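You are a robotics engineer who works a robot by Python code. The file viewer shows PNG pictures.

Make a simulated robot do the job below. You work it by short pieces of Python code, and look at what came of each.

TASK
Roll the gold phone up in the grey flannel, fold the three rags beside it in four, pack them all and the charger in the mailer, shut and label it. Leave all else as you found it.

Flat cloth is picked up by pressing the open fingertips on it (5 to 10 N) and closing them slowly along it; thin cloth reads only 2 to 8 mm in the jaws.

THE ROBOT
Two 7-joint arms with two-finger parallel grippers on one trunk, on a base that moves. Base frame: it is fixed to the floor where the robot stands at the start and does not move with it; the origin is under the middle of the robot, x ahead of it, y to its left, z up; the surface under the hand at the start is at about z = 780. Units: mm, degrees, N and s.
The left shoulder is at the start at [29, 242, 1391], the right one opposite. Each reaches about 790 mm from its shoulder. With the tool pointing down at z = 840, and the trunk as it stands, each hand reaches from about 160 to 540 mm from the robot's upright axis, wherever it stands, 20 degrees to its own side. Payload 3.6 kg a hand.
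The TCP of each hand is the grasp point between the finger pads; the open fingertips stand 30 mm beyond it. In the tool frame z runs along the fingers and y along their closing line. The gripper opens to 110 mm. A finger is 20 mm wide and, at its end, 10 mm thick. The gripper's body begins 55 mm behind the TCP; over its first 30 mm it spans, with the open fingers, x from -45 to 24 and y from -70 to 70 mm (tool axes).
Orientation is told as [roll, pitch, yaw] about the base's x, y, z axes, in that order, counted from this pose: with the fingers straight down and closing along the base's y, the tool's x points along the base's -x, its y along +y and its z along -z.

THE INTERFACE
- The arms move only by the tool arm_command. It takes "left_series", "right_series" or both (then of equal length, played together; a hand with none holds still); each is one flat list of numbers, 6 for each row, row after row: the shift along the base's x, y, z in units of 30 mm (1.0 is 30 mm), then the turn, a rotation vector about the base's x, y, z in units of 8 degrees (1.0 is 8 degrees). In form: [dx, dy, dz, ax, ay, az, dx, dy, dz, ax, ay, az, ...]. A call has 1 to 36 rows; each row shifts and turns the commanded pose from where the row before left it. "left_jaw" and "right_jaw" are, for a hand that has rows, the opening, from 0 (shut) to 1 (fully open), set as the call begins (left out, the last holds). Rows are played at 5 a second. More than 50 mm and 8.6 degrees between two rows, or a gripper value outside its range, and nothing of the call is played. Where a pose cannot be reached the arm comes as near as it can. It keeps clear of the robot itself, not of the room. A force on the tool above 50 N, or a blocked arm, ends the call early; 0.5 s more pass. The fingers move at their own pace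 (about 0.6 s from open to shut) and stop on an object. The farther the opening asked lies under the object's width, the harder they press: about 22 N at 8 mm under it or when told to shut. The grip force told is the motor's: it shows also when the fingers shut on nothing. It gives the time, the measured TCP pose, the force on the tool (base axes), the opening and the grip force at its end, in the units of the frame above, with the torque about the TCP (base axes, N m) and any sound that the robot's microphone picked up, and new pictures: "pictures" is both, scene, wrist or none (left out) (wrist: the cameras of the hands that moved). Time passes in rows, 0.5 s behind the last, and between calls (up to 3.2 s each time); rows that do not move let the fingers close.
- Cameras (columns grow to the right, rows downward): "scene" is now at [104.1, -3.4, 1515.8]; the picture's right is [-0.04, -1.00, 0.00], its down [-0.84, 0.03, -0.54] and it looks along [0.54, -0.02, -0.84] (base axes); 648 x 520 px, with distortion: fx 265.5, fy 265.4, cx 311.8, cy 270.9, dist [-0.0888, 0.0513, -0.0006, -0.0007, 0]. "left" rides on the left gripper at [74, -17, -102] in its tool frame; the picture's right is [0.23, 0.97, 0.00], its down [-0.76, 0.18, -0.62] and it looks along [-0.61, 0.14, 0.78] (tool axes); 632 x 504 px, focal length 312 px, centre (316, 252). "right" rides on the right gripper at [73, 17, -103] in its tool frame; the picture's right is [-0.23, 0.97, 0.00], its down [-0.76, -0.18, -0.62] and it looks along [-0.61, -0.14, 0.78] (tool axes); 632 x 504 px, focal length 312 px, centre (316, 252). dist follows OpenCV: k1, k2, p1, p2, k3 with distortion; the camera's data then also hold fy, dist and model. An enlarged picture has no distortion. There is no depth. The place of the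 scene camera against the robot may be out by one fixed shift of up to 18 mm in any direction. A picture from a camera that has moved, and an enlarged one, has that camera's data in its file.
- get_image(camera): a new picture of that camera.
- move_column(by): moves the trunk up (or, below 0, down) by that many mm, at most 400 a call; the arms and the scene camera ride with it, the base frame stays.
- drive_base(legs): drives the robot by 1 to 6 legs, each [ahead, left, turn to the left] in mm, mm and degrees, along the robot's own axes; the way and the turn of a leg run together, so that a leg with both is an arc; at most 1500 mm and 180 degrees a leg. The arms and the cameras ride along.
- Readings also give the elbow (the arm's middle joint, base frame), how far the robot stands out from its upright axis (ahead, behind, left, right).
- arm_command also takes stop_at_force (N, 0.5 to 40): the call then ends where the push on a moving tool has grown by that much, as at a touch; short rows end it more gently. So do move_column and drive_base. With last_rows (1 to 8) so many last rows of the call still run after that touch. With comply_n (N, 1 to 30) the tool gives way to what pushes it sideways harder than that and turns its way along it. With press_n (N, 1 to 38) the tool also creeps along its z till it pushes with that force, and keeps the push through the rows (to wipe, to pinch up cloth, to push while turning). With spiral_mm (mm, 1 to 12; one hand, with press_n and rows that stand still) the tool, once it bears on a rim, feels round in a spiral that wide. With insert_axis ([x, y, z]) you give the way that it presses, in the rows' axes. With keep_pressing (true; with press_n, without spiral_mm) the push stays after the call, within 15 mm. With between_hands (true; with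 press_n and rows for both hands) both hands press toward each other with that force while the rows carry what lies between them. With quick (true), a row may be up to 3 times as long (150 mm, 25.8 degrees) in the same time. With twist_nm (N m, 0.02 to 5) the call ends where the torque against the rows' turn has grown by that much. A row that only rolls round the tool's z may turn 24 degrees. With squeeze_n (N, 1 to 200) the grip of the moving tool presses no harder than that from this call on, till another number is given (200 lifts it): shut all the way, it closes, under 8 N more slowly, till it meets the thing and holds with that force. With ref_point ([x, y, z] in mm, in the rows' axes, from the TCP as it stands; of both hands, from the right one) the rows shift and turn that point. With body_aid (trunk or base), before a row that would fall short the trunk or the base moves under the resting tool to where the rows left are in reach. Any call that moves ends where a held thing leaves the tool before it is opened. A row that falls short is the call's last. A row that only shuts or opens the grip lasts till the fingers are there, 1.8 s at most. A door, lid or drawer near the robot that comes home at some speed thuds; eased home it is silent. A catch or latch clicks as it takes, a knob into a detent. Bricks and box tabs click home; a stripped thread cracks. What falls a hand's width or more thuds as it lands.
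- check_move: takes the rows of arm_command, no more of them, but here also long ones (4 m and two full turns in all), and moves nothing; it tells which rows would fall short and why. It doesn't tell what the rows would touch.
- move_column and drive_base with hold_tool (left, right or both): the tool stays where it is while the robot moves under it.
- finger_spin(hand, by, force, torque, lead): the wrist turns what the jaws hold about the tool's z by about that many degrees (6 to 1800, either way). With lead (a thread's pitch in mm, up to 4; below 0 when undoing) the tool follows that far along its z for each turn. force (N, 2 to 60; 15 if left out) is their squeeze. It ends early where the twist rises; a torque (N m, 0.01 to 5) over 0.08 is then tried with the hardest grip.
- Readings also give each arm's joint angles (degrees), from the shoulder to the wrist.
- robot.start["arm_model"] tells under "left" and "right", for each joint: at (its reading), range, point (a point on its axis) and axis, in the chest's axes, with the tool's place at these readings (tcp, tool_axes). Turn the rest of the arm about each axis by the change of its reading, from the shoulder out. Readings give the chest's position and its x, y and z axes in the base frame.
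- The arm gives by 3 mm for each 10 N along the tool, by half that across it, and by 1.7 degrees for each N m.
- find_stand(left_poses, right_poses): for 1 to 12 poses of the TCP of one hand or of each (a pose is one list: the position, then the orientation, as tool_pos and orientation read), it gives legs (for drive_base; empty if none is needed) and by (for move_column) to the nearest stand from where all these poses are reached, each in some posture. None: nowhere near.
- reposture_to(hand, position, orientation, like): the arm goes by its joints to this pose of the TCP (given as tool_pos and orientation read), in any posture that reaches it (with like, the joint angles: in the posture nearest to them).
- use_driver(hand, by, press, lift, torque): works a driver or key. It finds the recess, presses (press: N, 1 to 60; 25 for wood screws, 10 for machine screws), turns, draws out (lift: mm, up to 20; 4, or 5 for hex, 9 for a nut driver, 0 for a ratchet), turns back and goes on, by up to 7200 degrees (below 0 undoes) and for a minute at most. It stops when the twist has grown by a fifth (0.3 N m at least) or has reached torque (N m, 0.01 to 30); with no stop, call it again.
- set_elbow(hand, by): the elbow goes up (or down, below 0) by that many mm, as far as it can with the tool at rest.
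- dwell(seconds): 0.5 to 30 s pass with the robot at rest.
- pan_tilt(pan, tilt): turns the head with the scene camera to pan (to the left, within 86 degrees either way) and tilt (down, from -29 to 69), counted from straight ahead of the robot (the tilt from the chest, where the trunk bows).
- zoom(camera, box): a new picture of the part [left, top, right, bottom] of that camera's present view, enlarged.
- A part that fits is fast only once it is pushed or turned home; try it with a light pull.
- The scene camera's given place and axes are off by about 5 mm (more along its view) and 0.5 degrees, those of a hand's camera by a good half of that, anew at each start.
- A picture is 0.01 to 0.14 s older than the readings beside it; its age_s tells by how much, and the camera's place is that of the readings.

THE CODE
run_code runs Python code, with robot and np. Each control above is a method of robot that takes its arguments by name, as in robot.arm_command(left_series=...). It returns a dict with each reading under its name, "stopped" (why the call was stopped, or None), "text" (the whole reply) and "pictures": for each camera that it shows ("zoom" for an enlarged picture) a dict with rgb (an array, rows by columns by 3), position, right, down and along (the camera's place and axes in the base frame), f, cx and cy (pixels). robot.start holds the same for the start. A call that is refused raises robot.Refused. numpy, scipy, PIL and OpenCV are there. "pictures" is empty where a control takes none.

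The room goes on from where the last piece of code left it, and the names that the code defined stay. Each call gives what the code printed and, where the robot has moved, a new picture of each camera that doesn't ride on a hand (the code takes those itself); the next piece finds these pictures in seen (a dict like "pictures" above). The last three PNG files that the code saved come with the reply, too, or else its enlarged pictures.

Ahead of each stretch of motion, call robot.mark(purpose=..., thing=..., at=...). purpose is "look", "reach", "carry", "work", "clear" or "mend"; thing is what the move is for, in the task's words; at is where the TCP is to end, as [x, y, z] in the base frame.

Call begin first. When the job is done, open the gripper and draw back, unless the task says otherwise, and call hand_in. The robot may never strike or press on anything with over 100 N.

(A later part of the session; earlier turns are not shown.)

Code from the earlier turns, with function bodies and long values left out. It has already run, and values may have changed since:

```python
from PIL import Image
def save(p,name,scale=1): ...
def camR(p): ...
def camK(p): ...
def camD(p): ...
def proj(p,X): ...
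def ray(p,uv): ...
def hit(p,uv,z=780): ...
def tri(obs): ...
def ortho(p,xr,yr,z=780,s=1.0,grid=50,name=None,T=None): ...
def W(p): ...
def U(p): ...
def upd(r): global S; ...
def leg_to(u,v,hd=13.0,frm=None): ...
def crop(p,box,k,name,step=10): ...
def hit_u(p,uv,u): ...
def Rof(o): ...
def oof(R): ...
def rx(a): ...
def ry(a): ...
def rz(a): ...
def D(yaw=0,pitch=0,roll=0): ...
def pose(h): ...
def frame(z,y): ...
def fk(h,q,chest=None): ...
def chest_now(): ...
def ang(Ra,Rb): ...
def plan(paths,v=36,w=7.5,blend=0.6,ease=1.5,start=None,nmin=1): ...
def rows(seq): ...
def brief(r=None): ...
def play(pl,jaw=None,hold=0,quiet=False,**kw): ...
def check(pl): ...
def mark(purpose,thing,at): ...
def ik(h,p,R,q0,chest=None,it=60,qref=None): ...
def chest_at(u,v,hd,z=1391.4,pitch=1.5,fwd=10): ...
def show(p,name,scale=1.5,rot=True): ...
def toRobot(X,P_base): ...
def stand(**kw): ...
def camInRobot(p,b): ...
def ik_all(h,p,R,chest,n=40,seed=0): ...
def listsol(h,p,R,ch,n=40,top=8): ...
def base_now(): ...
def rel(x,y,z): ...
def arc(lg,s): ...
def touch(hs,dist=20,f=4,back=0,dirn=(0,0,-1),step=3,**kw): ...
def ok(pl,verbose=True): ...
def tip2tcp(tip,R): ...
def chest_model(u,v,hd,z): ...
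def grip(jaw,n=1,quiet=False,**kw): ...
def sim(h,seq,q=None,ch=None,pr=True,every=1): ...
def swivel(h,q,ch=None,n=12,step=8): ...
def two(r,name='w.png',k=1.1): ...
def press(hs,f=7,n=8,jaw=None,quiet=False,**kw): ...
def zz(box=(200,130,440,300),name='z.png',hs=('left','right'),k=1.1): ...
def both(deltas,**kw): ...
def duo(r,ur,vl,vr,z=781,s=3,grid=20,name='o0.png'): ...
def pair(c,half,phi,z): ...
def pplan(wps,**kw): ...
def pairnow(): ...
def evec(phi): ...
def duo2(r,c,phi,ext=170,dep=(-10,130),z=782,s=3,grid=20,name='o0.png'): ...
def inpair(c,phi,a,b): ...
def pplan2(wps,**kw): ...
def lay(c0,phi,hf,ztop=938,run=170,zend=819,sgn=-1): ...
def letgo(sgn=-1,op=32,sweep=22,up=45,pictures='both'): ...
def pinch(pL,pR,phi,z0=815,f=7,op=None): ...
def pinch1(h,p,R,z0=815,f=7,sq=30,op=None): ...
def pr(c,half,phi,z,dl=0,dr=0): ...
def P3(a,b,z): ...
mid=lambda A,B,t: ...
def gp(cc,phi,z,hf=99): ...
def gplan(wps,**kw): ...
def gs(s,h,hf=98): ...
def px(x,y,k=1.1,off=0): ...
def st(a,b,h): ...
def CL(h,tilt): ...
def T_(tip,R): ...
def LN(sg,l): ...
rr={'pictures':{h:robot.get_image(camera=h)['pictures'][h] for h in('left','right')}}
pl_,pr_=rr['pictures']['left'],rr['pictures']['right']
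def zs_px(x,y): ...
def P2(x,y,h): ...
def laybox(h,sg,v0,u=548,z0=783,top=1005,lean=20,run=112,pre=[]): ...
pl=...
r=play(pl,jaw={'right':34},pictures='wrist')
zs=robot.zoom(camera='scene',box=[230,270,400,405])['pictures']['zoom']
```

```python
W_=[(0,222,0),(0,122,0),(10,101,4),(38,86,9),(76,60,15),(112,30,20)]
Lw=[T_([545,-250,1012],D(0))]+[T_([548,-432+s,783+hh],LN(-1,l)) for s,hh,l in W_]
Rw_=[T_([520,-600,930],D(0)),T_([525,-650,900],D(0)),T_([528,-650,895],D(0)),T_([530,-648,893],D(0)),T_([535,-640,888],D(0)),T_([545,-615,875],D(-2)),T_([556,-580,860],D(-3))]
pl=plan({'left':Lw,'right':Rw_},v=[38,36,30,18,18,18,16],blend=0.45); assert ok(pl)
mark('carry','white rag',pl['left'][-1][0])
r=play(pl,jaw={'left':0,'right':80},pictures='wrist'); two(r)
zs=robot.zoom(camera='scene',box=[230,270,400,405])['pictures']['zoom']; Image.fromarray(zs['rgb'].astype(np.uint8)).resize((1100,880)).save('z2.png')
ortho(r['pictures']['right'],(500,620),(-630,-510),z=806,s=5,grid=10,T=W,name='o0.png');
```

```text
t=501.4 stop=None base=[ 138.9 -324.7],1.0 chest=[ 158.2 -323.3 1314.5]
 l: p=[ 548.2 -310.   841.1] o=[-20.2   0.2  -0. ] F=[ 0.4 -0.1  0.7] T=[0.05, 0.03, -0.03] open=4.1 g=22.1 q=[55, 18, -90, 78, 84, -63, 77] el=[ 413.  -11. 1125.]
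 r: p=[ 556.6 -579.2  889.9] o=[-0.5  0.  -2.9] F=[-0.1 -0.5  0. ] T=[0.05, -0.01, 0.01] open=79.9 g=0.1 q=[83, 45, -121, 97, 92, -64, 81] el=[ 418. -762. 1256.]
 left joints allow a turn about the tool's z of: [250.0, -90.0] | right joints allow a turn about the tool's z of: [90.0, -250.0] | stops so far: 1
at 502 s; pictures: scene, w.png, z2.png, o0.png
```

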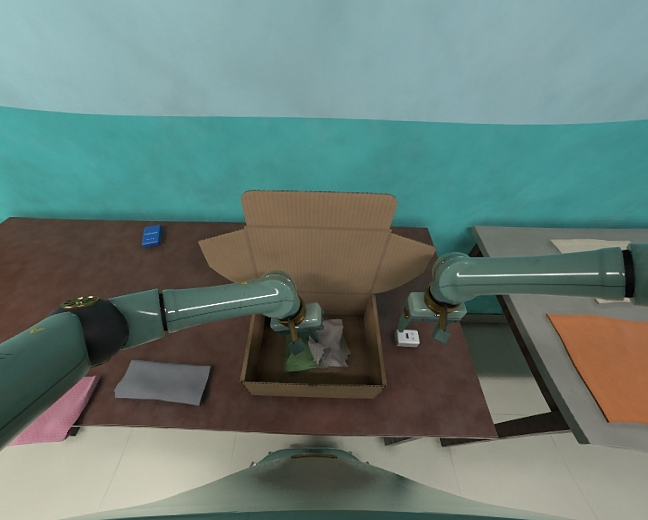

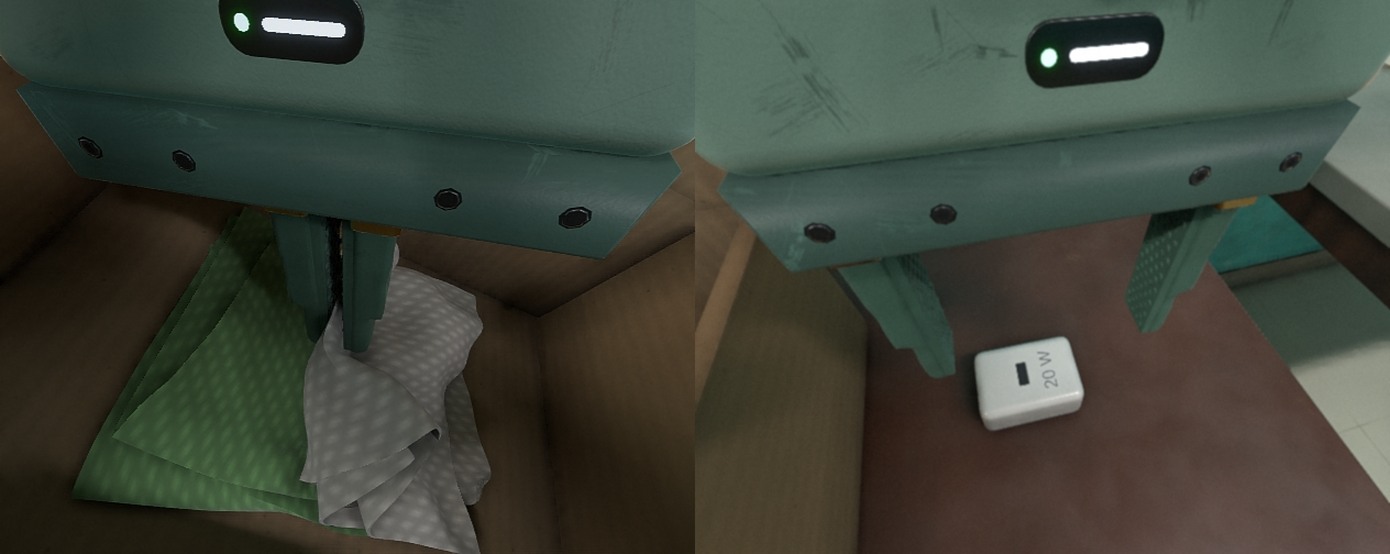

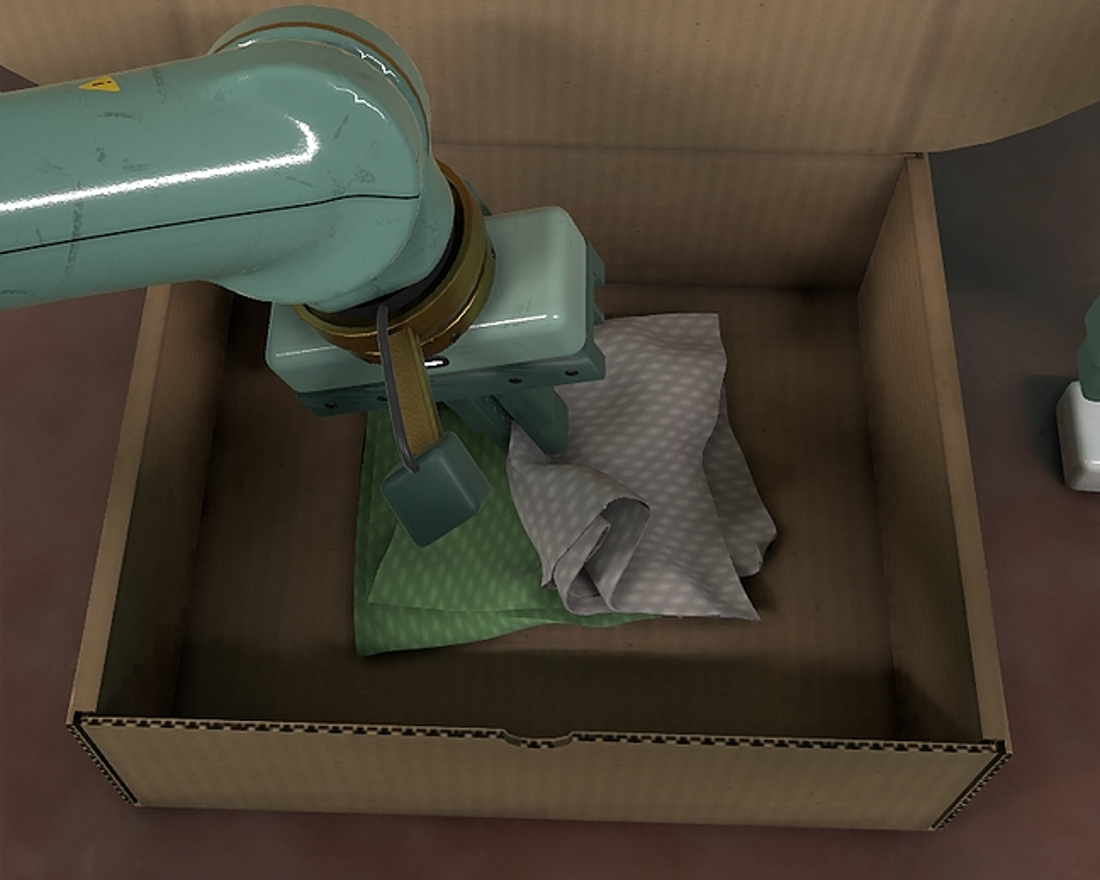

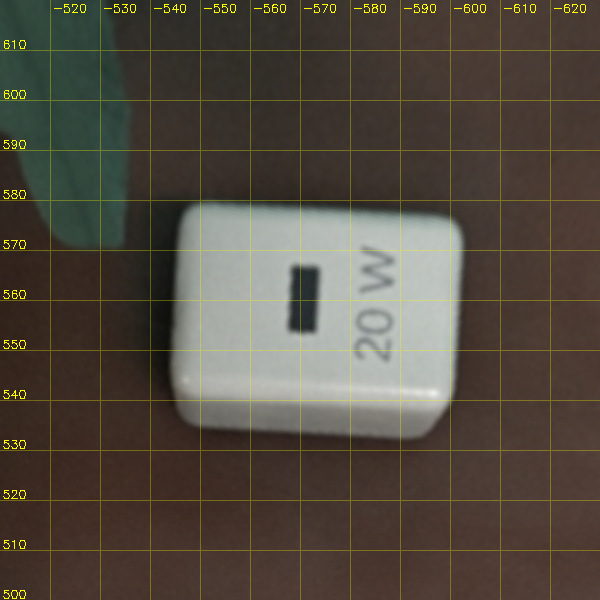

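```python
pl=plan({'left':[T_([548,-308,812],LN(-1,20))],'right':[T_([559,-573,840],D(-3))]},v=10); play(pl,jaw={'left':0},quiet=True)
pl=plan({'left':[T_([548,-262,815],LN(-1,5)),T_([548,-256,885],LN(-1,2)),T_([520,-150,940],D(0)),T_([480,-40,930],D(0))],
         'right':[T_([559,-573,812],D(-3)),T_([559,-573,791],D(-3)),T_([559,-573,790.5],D(-3)),T_([559,-573,790],D(-3))]},v=[10,22,36,36],blend=0.35); assert ok(pl)
mark('reach','charger',(559,-573,820))
play(pl,jaw={'left':34,'right':80},quiet=True)
r=grip({'right':0},n=2,squeeze_n=22,pictures='wrist'); two(r)
zs=robot.zoom(camera='scene',box=[230,270,400,405])['pictures']['zoom']; Image.fromarray(zs['rgb'].astype(np.uint8)).resize((1100,880)).save('z2.png')
```

```text
t=507.5 stop=None base=[ 138.9 -324.6],1.0 chest=[ 158.  -323.1 1314.5]
 l: p=[480.1 -39.6 959.9] o=[-0.3  0.1  0.1] F=[ 0.6 -0.1  0.4] T=[0.03, 0.08, 0.0] open=34.0 g=0.0 q=[70, 63, -95, 120, 92, -87, 86] el=[ 323.  185. 1244.]
 r: p=[ 558.5 -573.3  820.4] o=[ 0.  0. -3.] F=[-0.5 -0.3  1.4] T=[0.04, 0.0, 0.01] open=57.4 g=22.1 q=[73, 39, -119, 85, 88, -56, 76] el=[ 423. -735. 1210.]
 left_mean force: [0.64, 0.04, 0.37] | right_mean force: [0.17, -0.27, 1.02] | right joints allow a turn about the tool's z of: [90.0, -240.0] | stops so far: 1
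at 508 s; pictures: scene, w.png, z2.png
```

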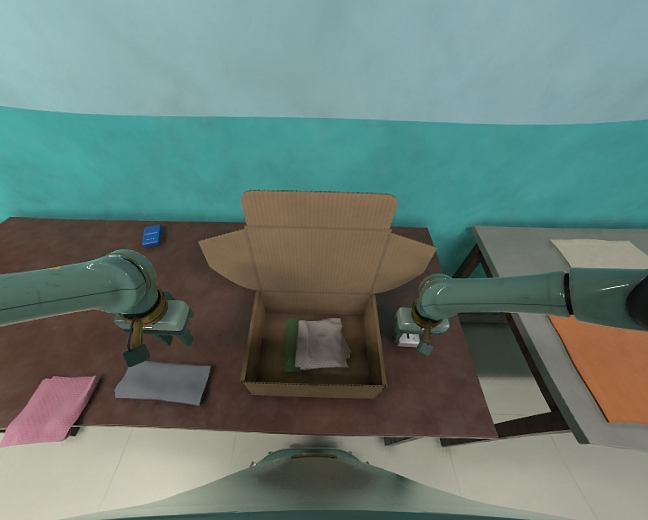

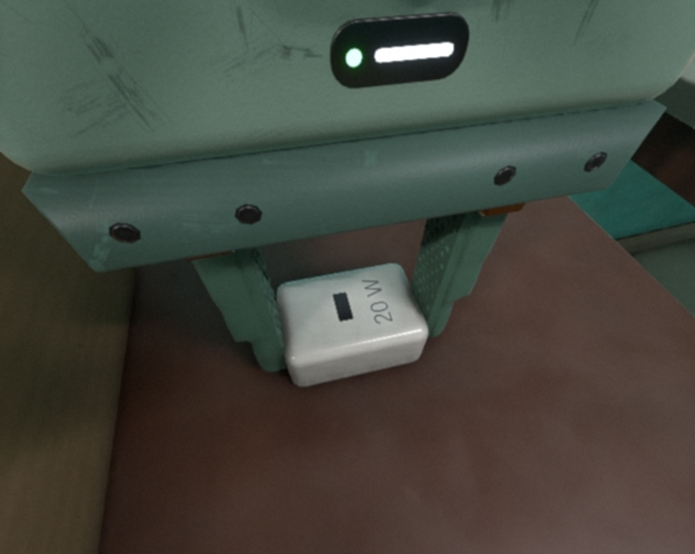

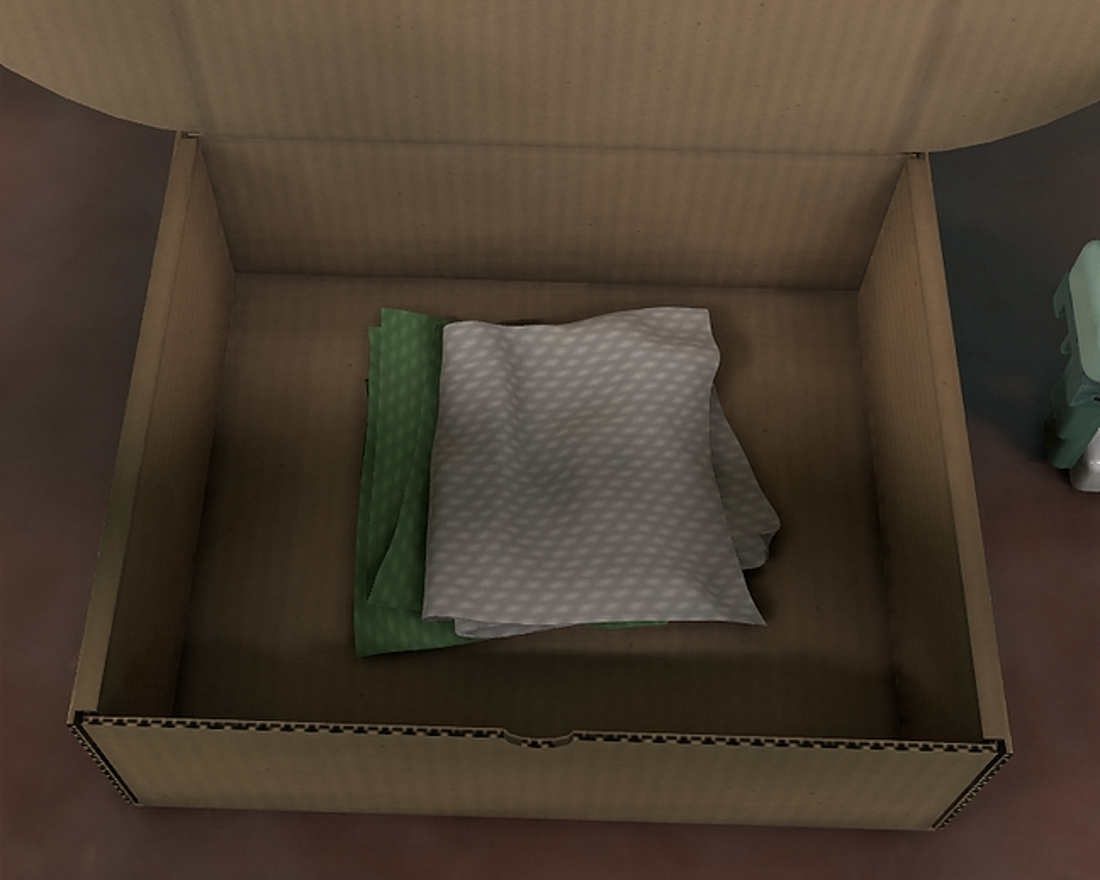

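```python
R=D(-1)
pl=plan({'right':[T_([555,-573,905],D(-3)),T_([520,-500,925],R),T_([462,-385,918],R),T_([460,-368,870],R),T_([460,-368,803],R)]},v=[32,36,36,28,22],blend=0.5); assert ok(pl)
mark('carry','charger',(460,-368,823))
play(pl,jaw={'right':0},quiet=True)
r=touch('right',16,f=3,step=4,pictures='wrist'); two(r)
```

```text
t=512.5 stop=stopped in row 4 (right hand): the force on the tool changed by as much as was asked; the commanded pose now lies on the row's line, as far along as the tool got base=[ 138.9 -324.6],1.0 chest=[ 157.7 -323.3 1315.2]
 l: p=[480.  -39.7 959.9] o=[-0.3  0.1  0.1] F=[0.3 0.  0.5] T=[-0.01, 0.05, -0.01] open=34.0 g=0.1 q=[70, 63, -95, 120, 92, -87, 86] el=[ 323.  185. 1244.]
 r: p=[ 460.1 -367.4  823.4] o=[ 0.2 -0.3 -1.4] F=[-0.1 -0.1  0.6] T=[-0.01, -0.03, 0.0] open=57.4 g=22.4 q=[71, 12, -123, 94, 79, -67, 117] el=[ 463. -604. 1183.]
 right joints allow a turn about the tool's z of: [60.0, -290.0] | stops so far: 1 | stopped in row 4 (right hand): the force on the tool changed by as much as was asked; the commanded pose now lies on the row's line, as far along as the tool got
at 513 s; pictures: scene, w.png
```

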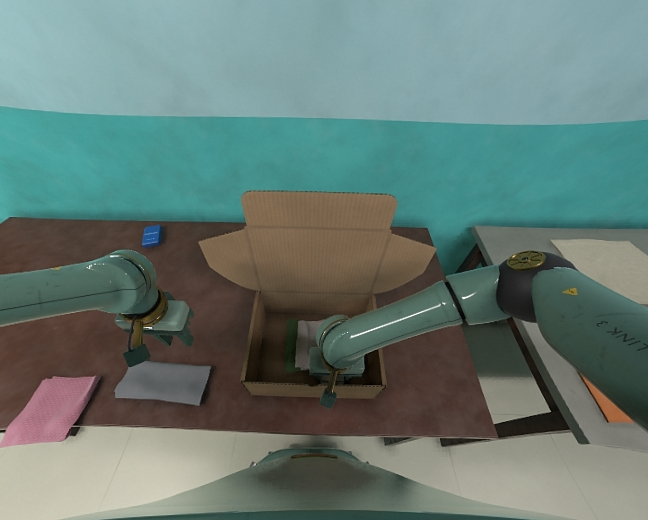

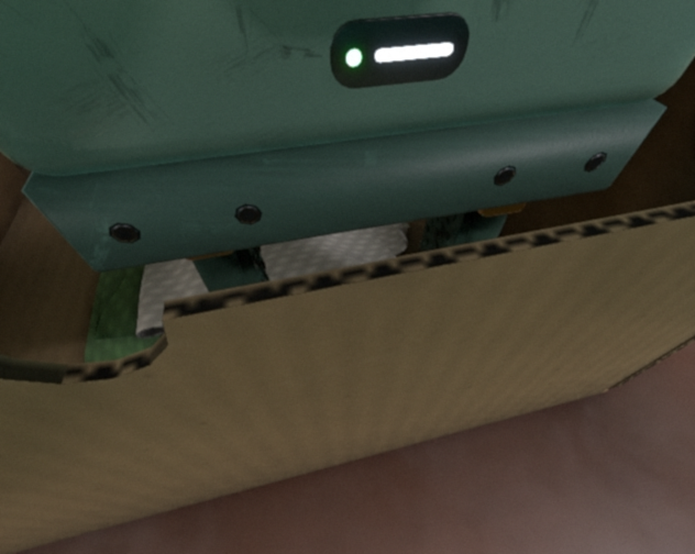

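```python
p,R=pose('right')
pl=plan({'right':[(p+[0,0,3],R),(p+[0,0,95],R),([500,-420,948],D(45)),([520,-445,948],D(88))],
         'left':[([480,-42,960],D(0)),([485,-80,958],D(-25)),([495,-130,955],D(-60)),([500,-170,950],D(-90))]},v=[2,26,34,34],blend=0.4); assert ok(pl)
mark('clear','charger',(520,-445,948))
play(pl,jaw={'right':74,'left':60},quiet=True)
zs=robot.zoom(camera='scene',box=[230,270,400,405])['pictures']['zoom']; Image.fromarray(zs['rgb'].astype(np.uint8)).resize((1100,880)).save('z1.png')
mark('reach','pink rag and rolled phone',(440,42,811))
r=upd(robot.drive_base(legs=[leg_to(-62,158)])); brief(r)
rr={'pictures':{h:robot.get_image(camera=h)['pictures'][h] for h in('left','right')}}; two(rr)
duo(rr,(280,520),(150,380),(-90,170),z=785,s=2.5)
```

```text
t=521.3 stop=None base=[-59.1 157.1],-0.2 chest=[ -39.7  154.  1315. ]
 l: p=[305.5 299.9 949.8] o=[  0.   -0.1 -91.2] F=[0.5 0.2 0.2] T=[-0.02, 0.07, 0.0] open=59.9 g=0.0 q=[70, 39, -95, 113, 93, -95, 15] el=[ 218.  569. 1207.]
 r: p=[320.4  24.3 947.9] o=[ 0.3  0.3 87.2] F=[-0.  -0.1  0.1] T=[0.01, 0.02, 0.01] open=74.4 g=0.0 q=[87, 31, -116, 108, 96, -76, 16] el=[ 258. -225. 1270.]
 stops so far: 1
at 521 s; pictures: scene, z1.png, w.png, o0.png
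```

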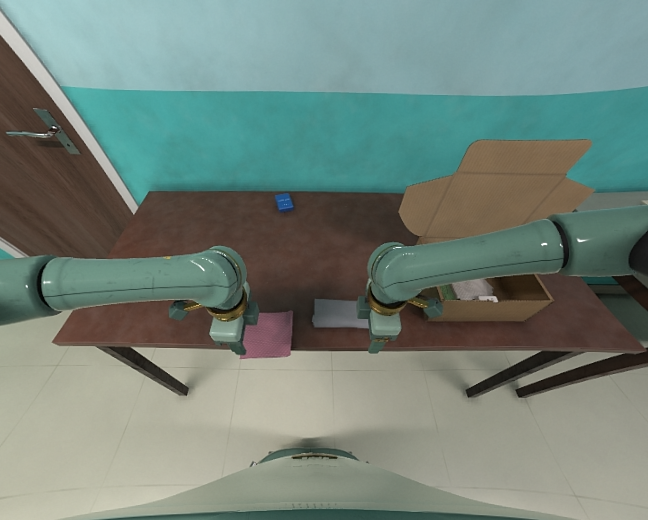

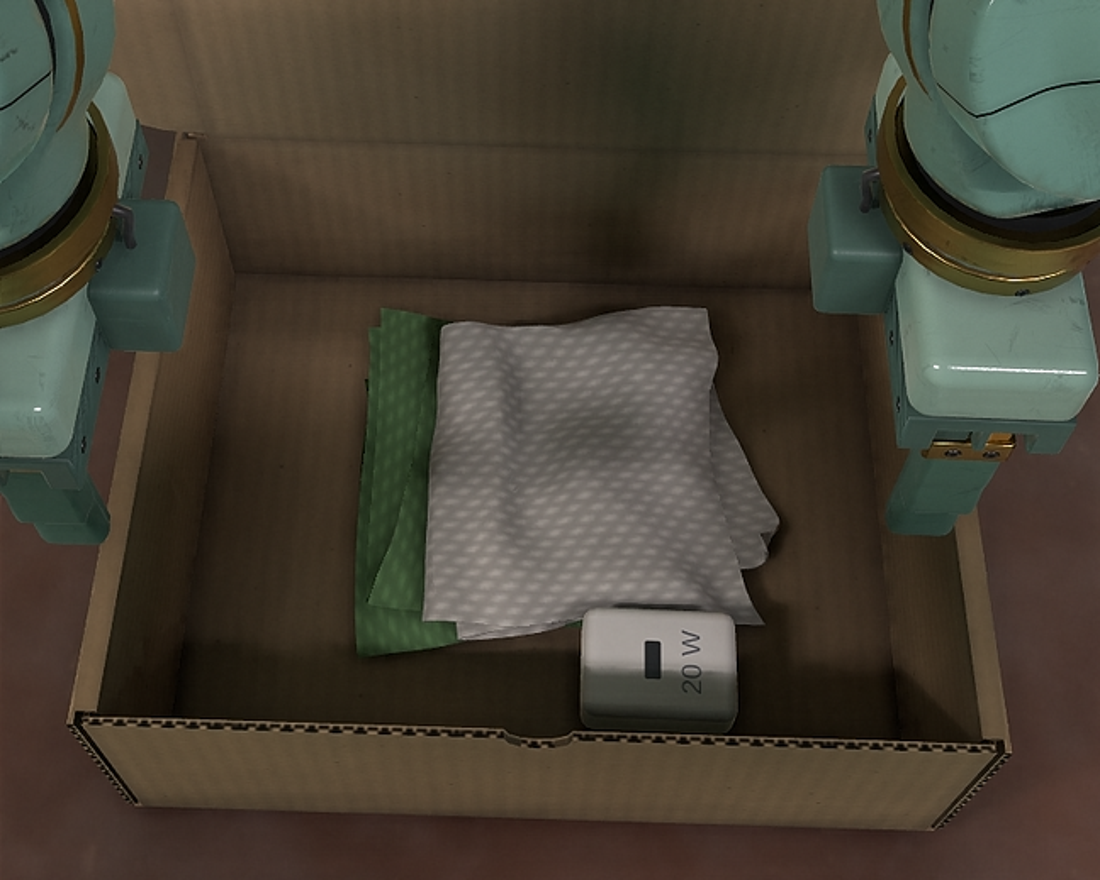

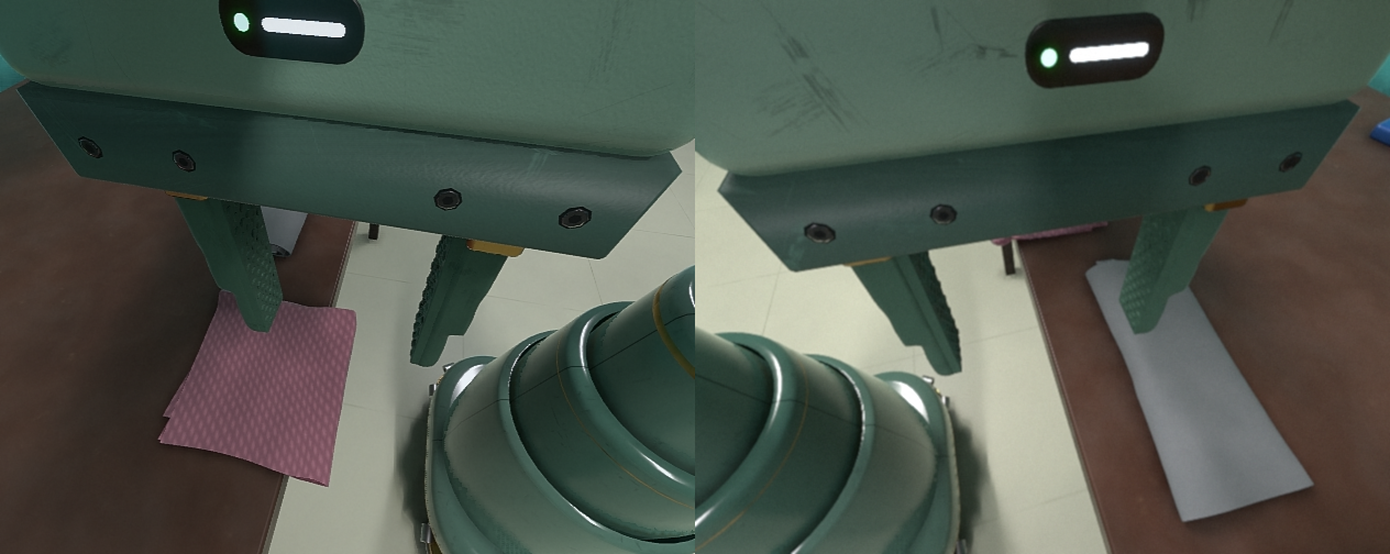

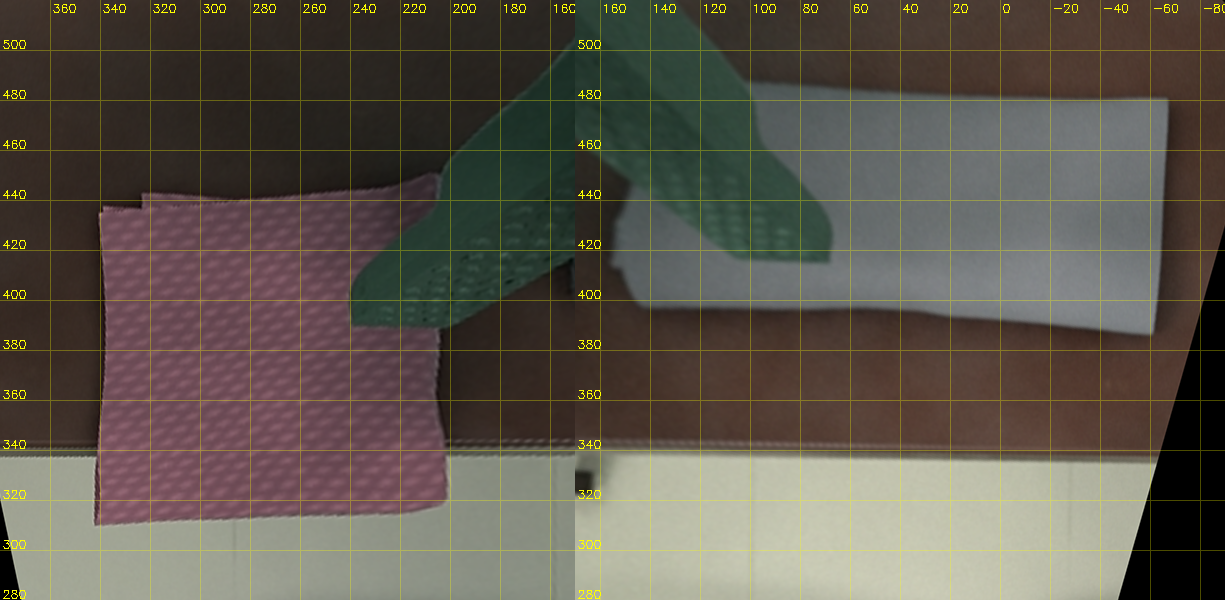

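```python
pl=plan({'left':[T_([305,280,860],D(-90,-25)),T_([304,272,810],D(-90,-48)),T_([312,272,786],CL('left',62))],
         'right':[([400,38,900],D(88)),([432,42,866],D(88)),([438,42,850],D(88))]},v=26,blend=0.45)
if ok(pl):
    r=play(pl,jaw={'left':72,'right':104},pictures='wrist'); two(r)
    ortho(r['pictures']['right'],(370,510),(-90,170),z=795,s=4,grid=10,T=W,name='o0.png')
```

```text
t=524.5 stop=None base=[-59. 157.],-0.2 chest=[ -39.7  153.6 1315. ]
 l: p=[286.2 272.4 800. ] o=[ 61.8   0.  -90.2] F=[0.5 0.1 0. ] T=[-0.06, 0.09, 0.0] open=72.2 g=0.1 q=[37, 25, -112, 91, -6, -97, 61] el=[ 134.  504. 1064.]
 r: p=[437.9  41.9 850. ] o=[ 0.  -0.1 87.7] F=[-0.  -0.1  0.2] T=[0.0, 0.01, 0.0] open=104.3 g=0.1 q=[72, 14, -109, 60, 101, -70, -17] el=[ 263. -135. 1191.]
 left joints allow a turn about the tool's z of: [260.0, -180.0] | right joints allow a turn about the tool's z of: [200.0, -150.0] | stops so far: 1
at 525 s; pictures: scene, w.png, o0.png
```

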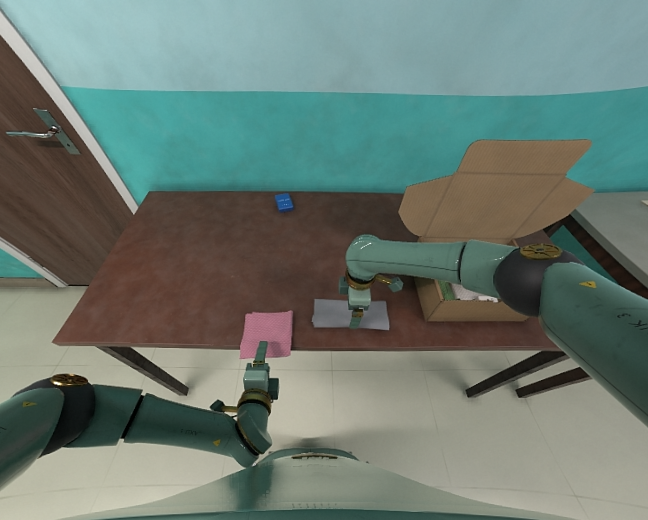

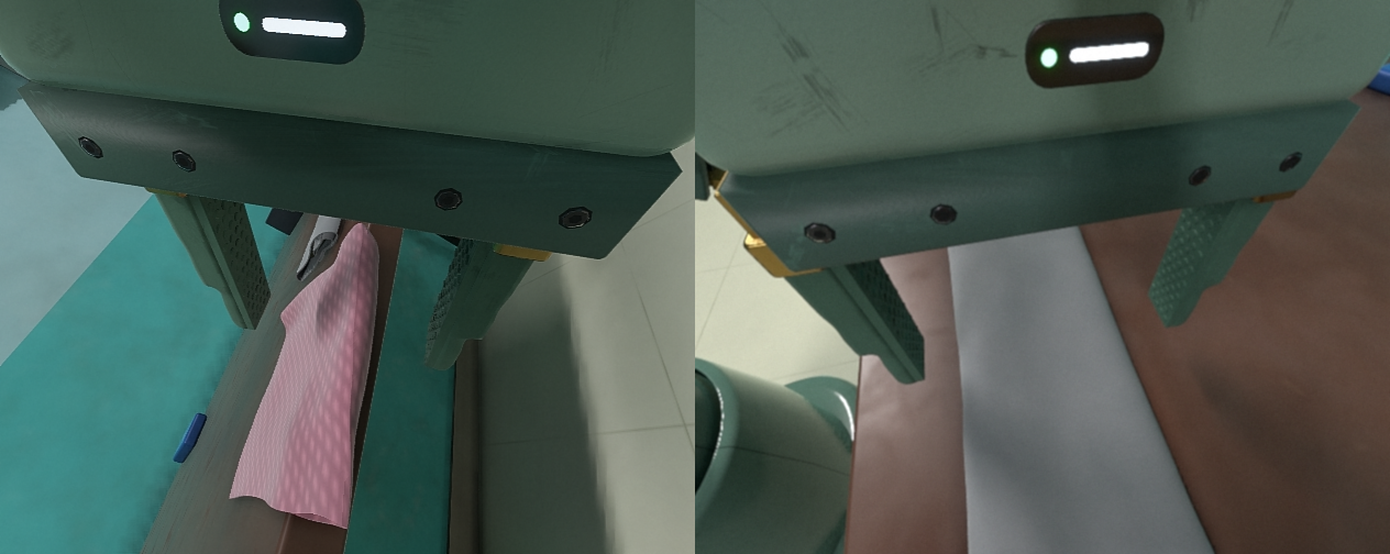

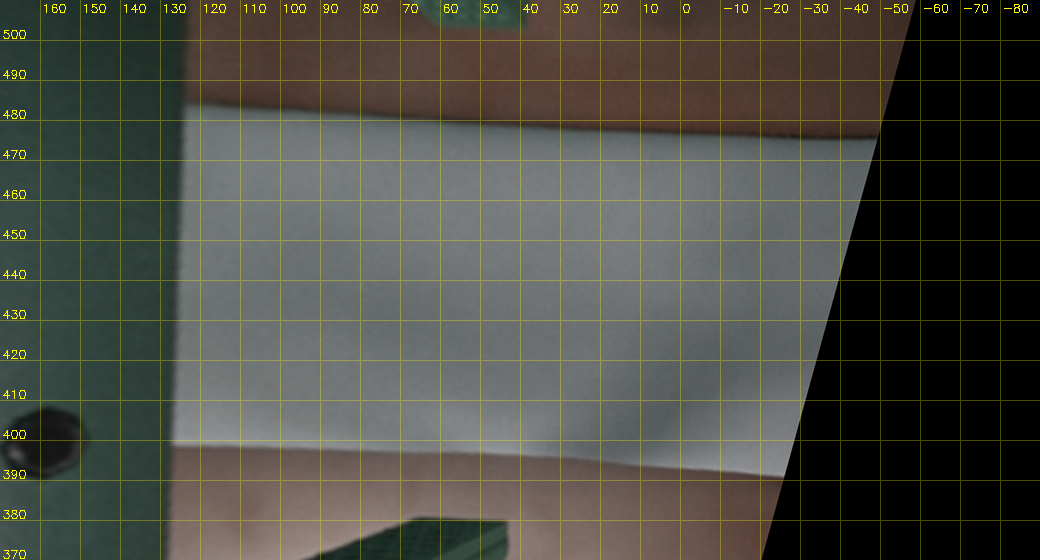

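```python
pl=plan({'left':[T_([337,272,783],CL('left',62))],'right':[([437.5,42,813.5],D(87))]},v=12); assert ok(pl)
play(pl,quiet=True)
r=grip({'left':0,'right':0},n=3,squeeze_n=22,pictures='wrist'); two(r)
```

```text
t=527.1 stop=None base=[-59. 157.],-0.2 chest=[ -39.7  153.5 1315. ]
 l: p=[310.4 271.8 797.4] o=[ 62.4   0.  -89.7] F=[1.  0.1 2.1] T=[-0.06, -0.03, -0.01] open=4.1 g=21.8 q=[38, 24, -111, 87, -7, -94, 60] el=[ 143.  497. 1066.]
 r: p=[438.1  42.1 813.9] o=[ 0.3  0.  87.2] F=[0.  0.  0.3] T=[-0.01, 0.03, 0.02] open=74.7 g=21.8 q=[66, 9, -107, 50, 100, -67, -22] el=[ 253. -112. 1165.]
 left_mean force: [0.5, 0.28, 1.11] | right_mean force: [0.04, 0.0, 0.29] | left joints allow a turn about the tool's z of: [260.0, -180.0] | right joints allow a turn about the tool's z of: [200.0, -150.0] | stops so far: 1
at 527 s; pictures: scene, w.png
```

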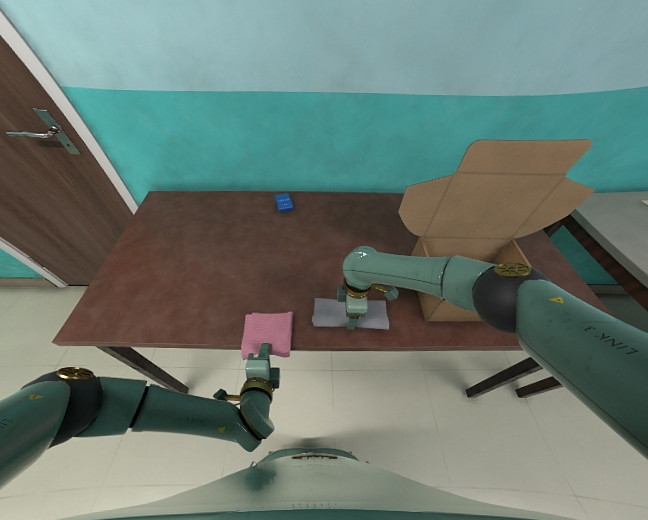

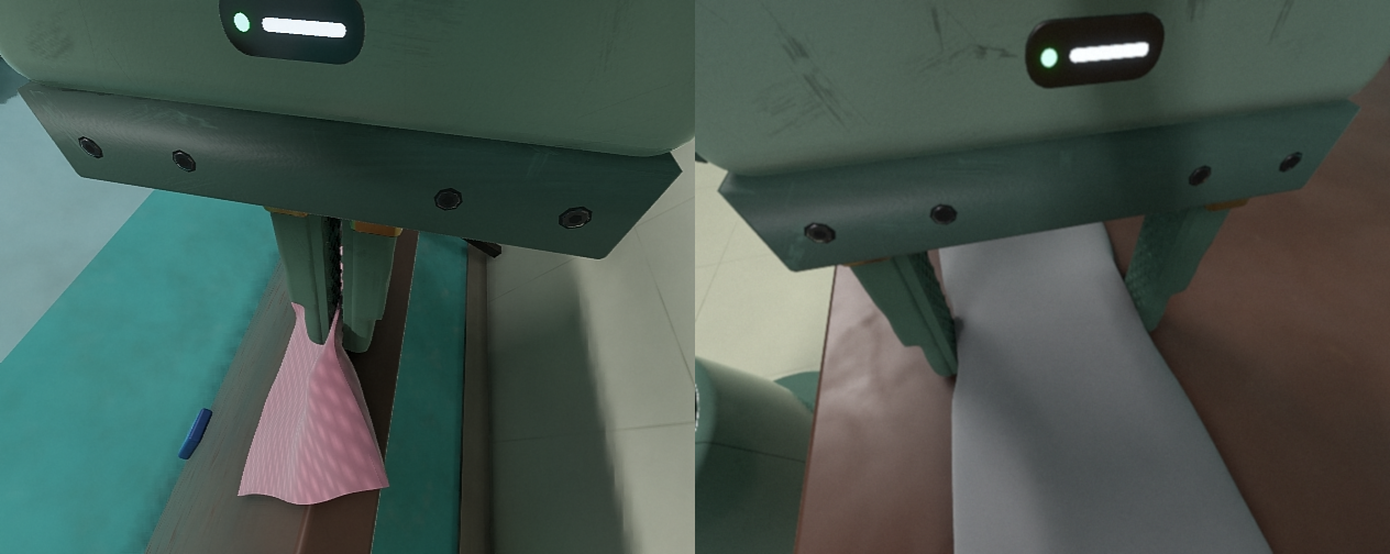

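```python
pl=plan({'left':[T_([334,272,800],CL('left',58)),T_([348,272,852],CL('left',38)),T_([385,262,930],D(-70)),T_([370,157+10,1015],D(0))],
         'right':[([437.5,42,826],D(87)),([435,38,870],D(87)),([415,-30,960],D(88)),([374,-135,1010],D(89))]},v=[12,20,26,28],w=6.5,blend=0.5)
assert ok(pl); mark('carry','pink rag and rolled phone',(545,-630,1010))
r=play(pl,jaw={'left':0,'right':0},pictures='wrist'); two(r)
zs=robot.zoom(camera='scene',box=[260,240,520,400])['pictures']['zoom']; Image.fromarray(zs['rgb'].astype(np.uint8)).resize((1200,960)).save('z2.png')
```

```text
t=532.3 stop=None base=[-59. 157.],-0.2 chest=[ -39.5  153.  1316.3]
 l: p=[ 370.   166.8 1043.4] o=[-0.1 -0.2 -0.1] F=[0.4 0.1 0.3] T=[-0.01, 0.06, -0.04] open=3.7 g=22.2 q=[86, 14, -96, 92, 113, -99, 110] el=[ 287.  443. 1275.]
 r: p=[ 374.  -135.7 1009.9] o=[-0.1  0.3 88.8] F=[ 0.2 -0.1 -1.9] T=[0.01, 0.02, 0.0] open=74.7 g=21.9 q=[93, 54, -111, 105, 108, -83, -14] el=[ 182. -326. 1304.]
 left joints allow a turn about the tool's z of: [300.0, -100.0] | right joints allow a turn about the tool's z of: [190.0, -160.0] | stops so far: 1
at 533 s; pictures: scene, w.png, z2.png
```

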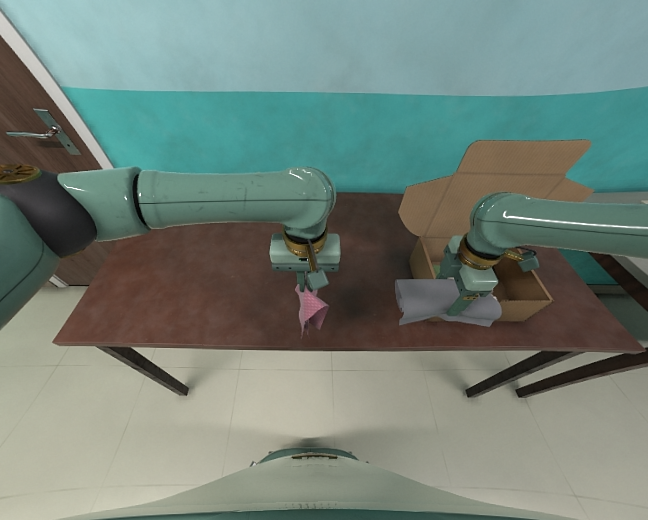

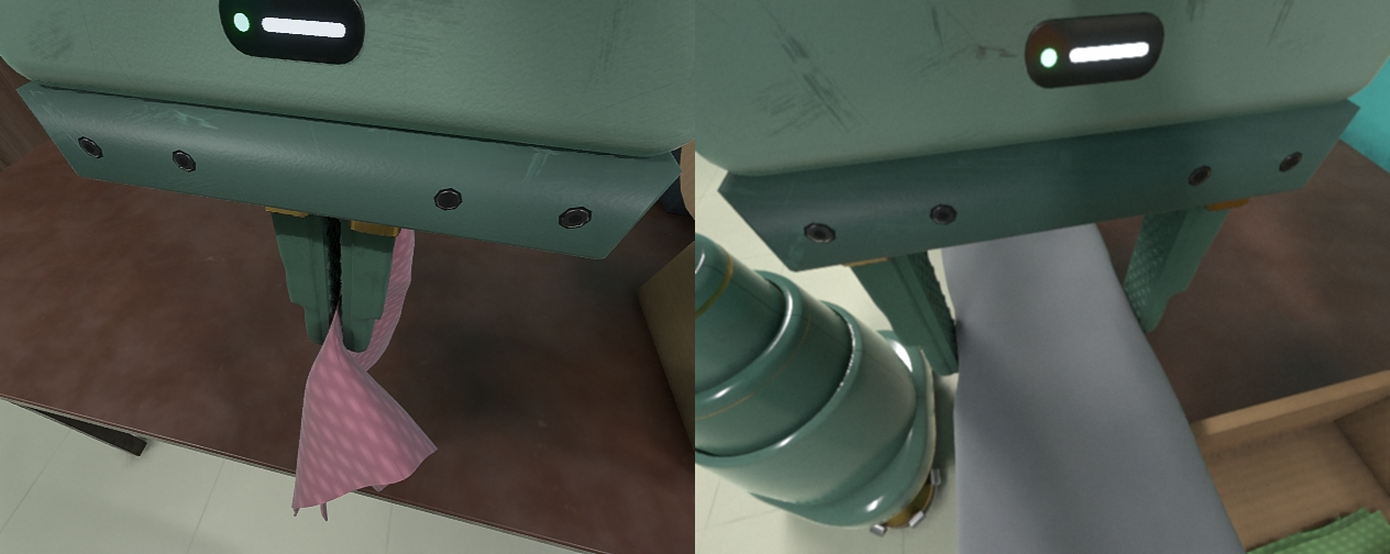

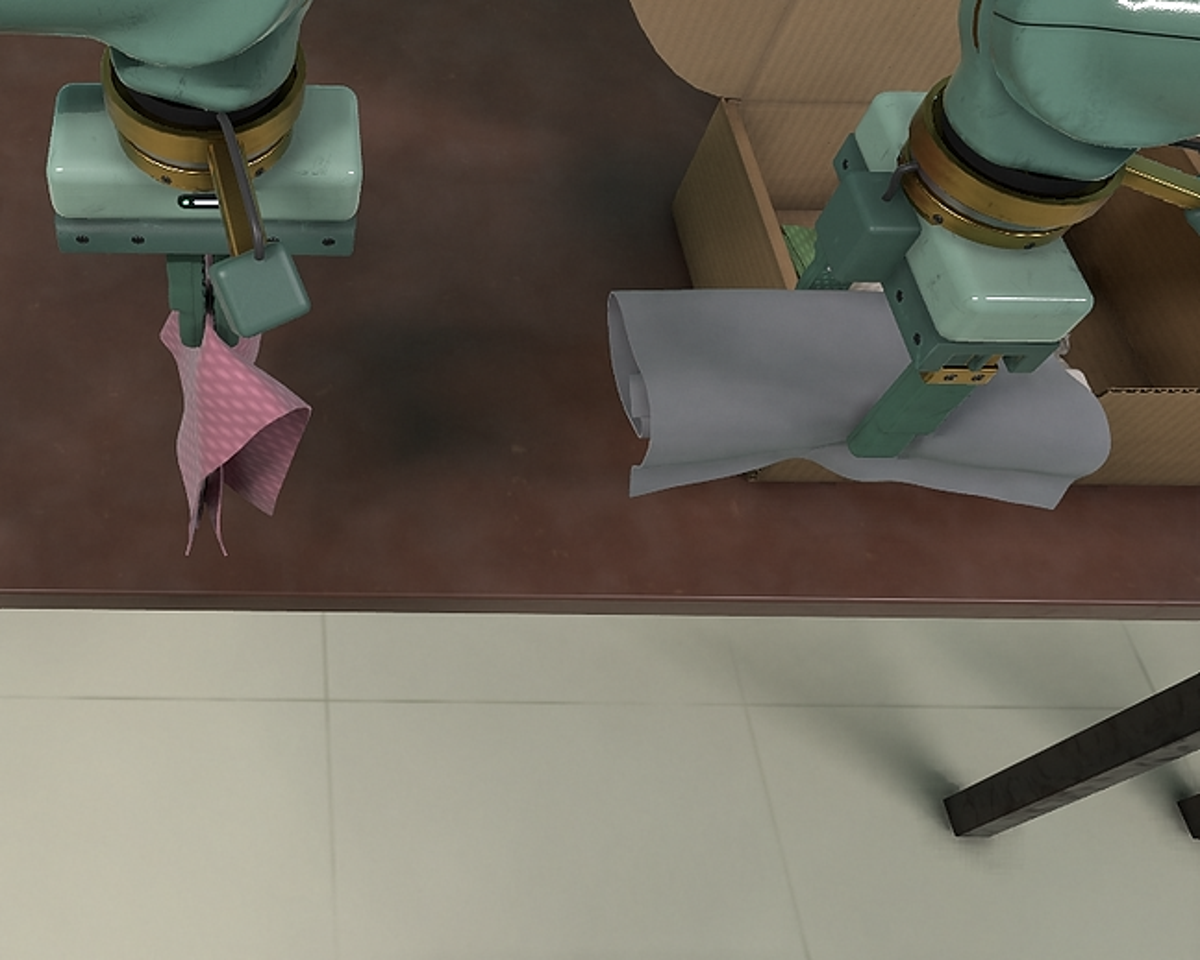

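```python
r=upd(robot.drive_base(legs=[leg_to(110,-330)])); brief(r)
rr={'pictures':{h:robot.get_image(camera=h)['pictures'][h] for h in('left','right')}}; two(rr)
zs=robot.zoom(camera='scene',box=[200,220,440,410])['pictures']['zoom']; Image.fromarray(zs['rgb'].astype(np.uint8)).resize((1200,960)).save('z2.png')
a=ortho(rr['pictures']['left'],(400,680),(-500,-150),z=884,s=2,grid=20,T=W); b_=ortho(zs,(400,680),(-500,-150),z=884,s=2,grid=20,T=W)
Image.fromarray(np.hstack([a,b_])).save('o0.png')
```

```text
t=551.5 stop=None base=[ 110.5 -331.3],0.3 chest=[ 134.8 -331.  1316.1]
 l: p=[ 544.9 -314.5 1044.1] o=[-0.2 -0.2  0.2] F=[0.2 0.4 0.4] T=[-0.04, 0.04, -0.04] open=3.7 g=21.9 q=[86, 14, -96, 92, 113, -99, 109] el=[ 460.  -40. 1275.]
 r: p=[ 550.  -616.9 1010.1] o=[-0.1  0.3 89.2] F=[-0.3 -0.  -1.9] T=[0.02, -0.04, 0.02] open=74.7 g=21.3 q=[93, 54, -111, 105, 108, -83, -14] el=[ 360. -810. 1304.]
 stops so far: 1
at 552 s; pictures: scene, w.png, z2.png, o0.png
```

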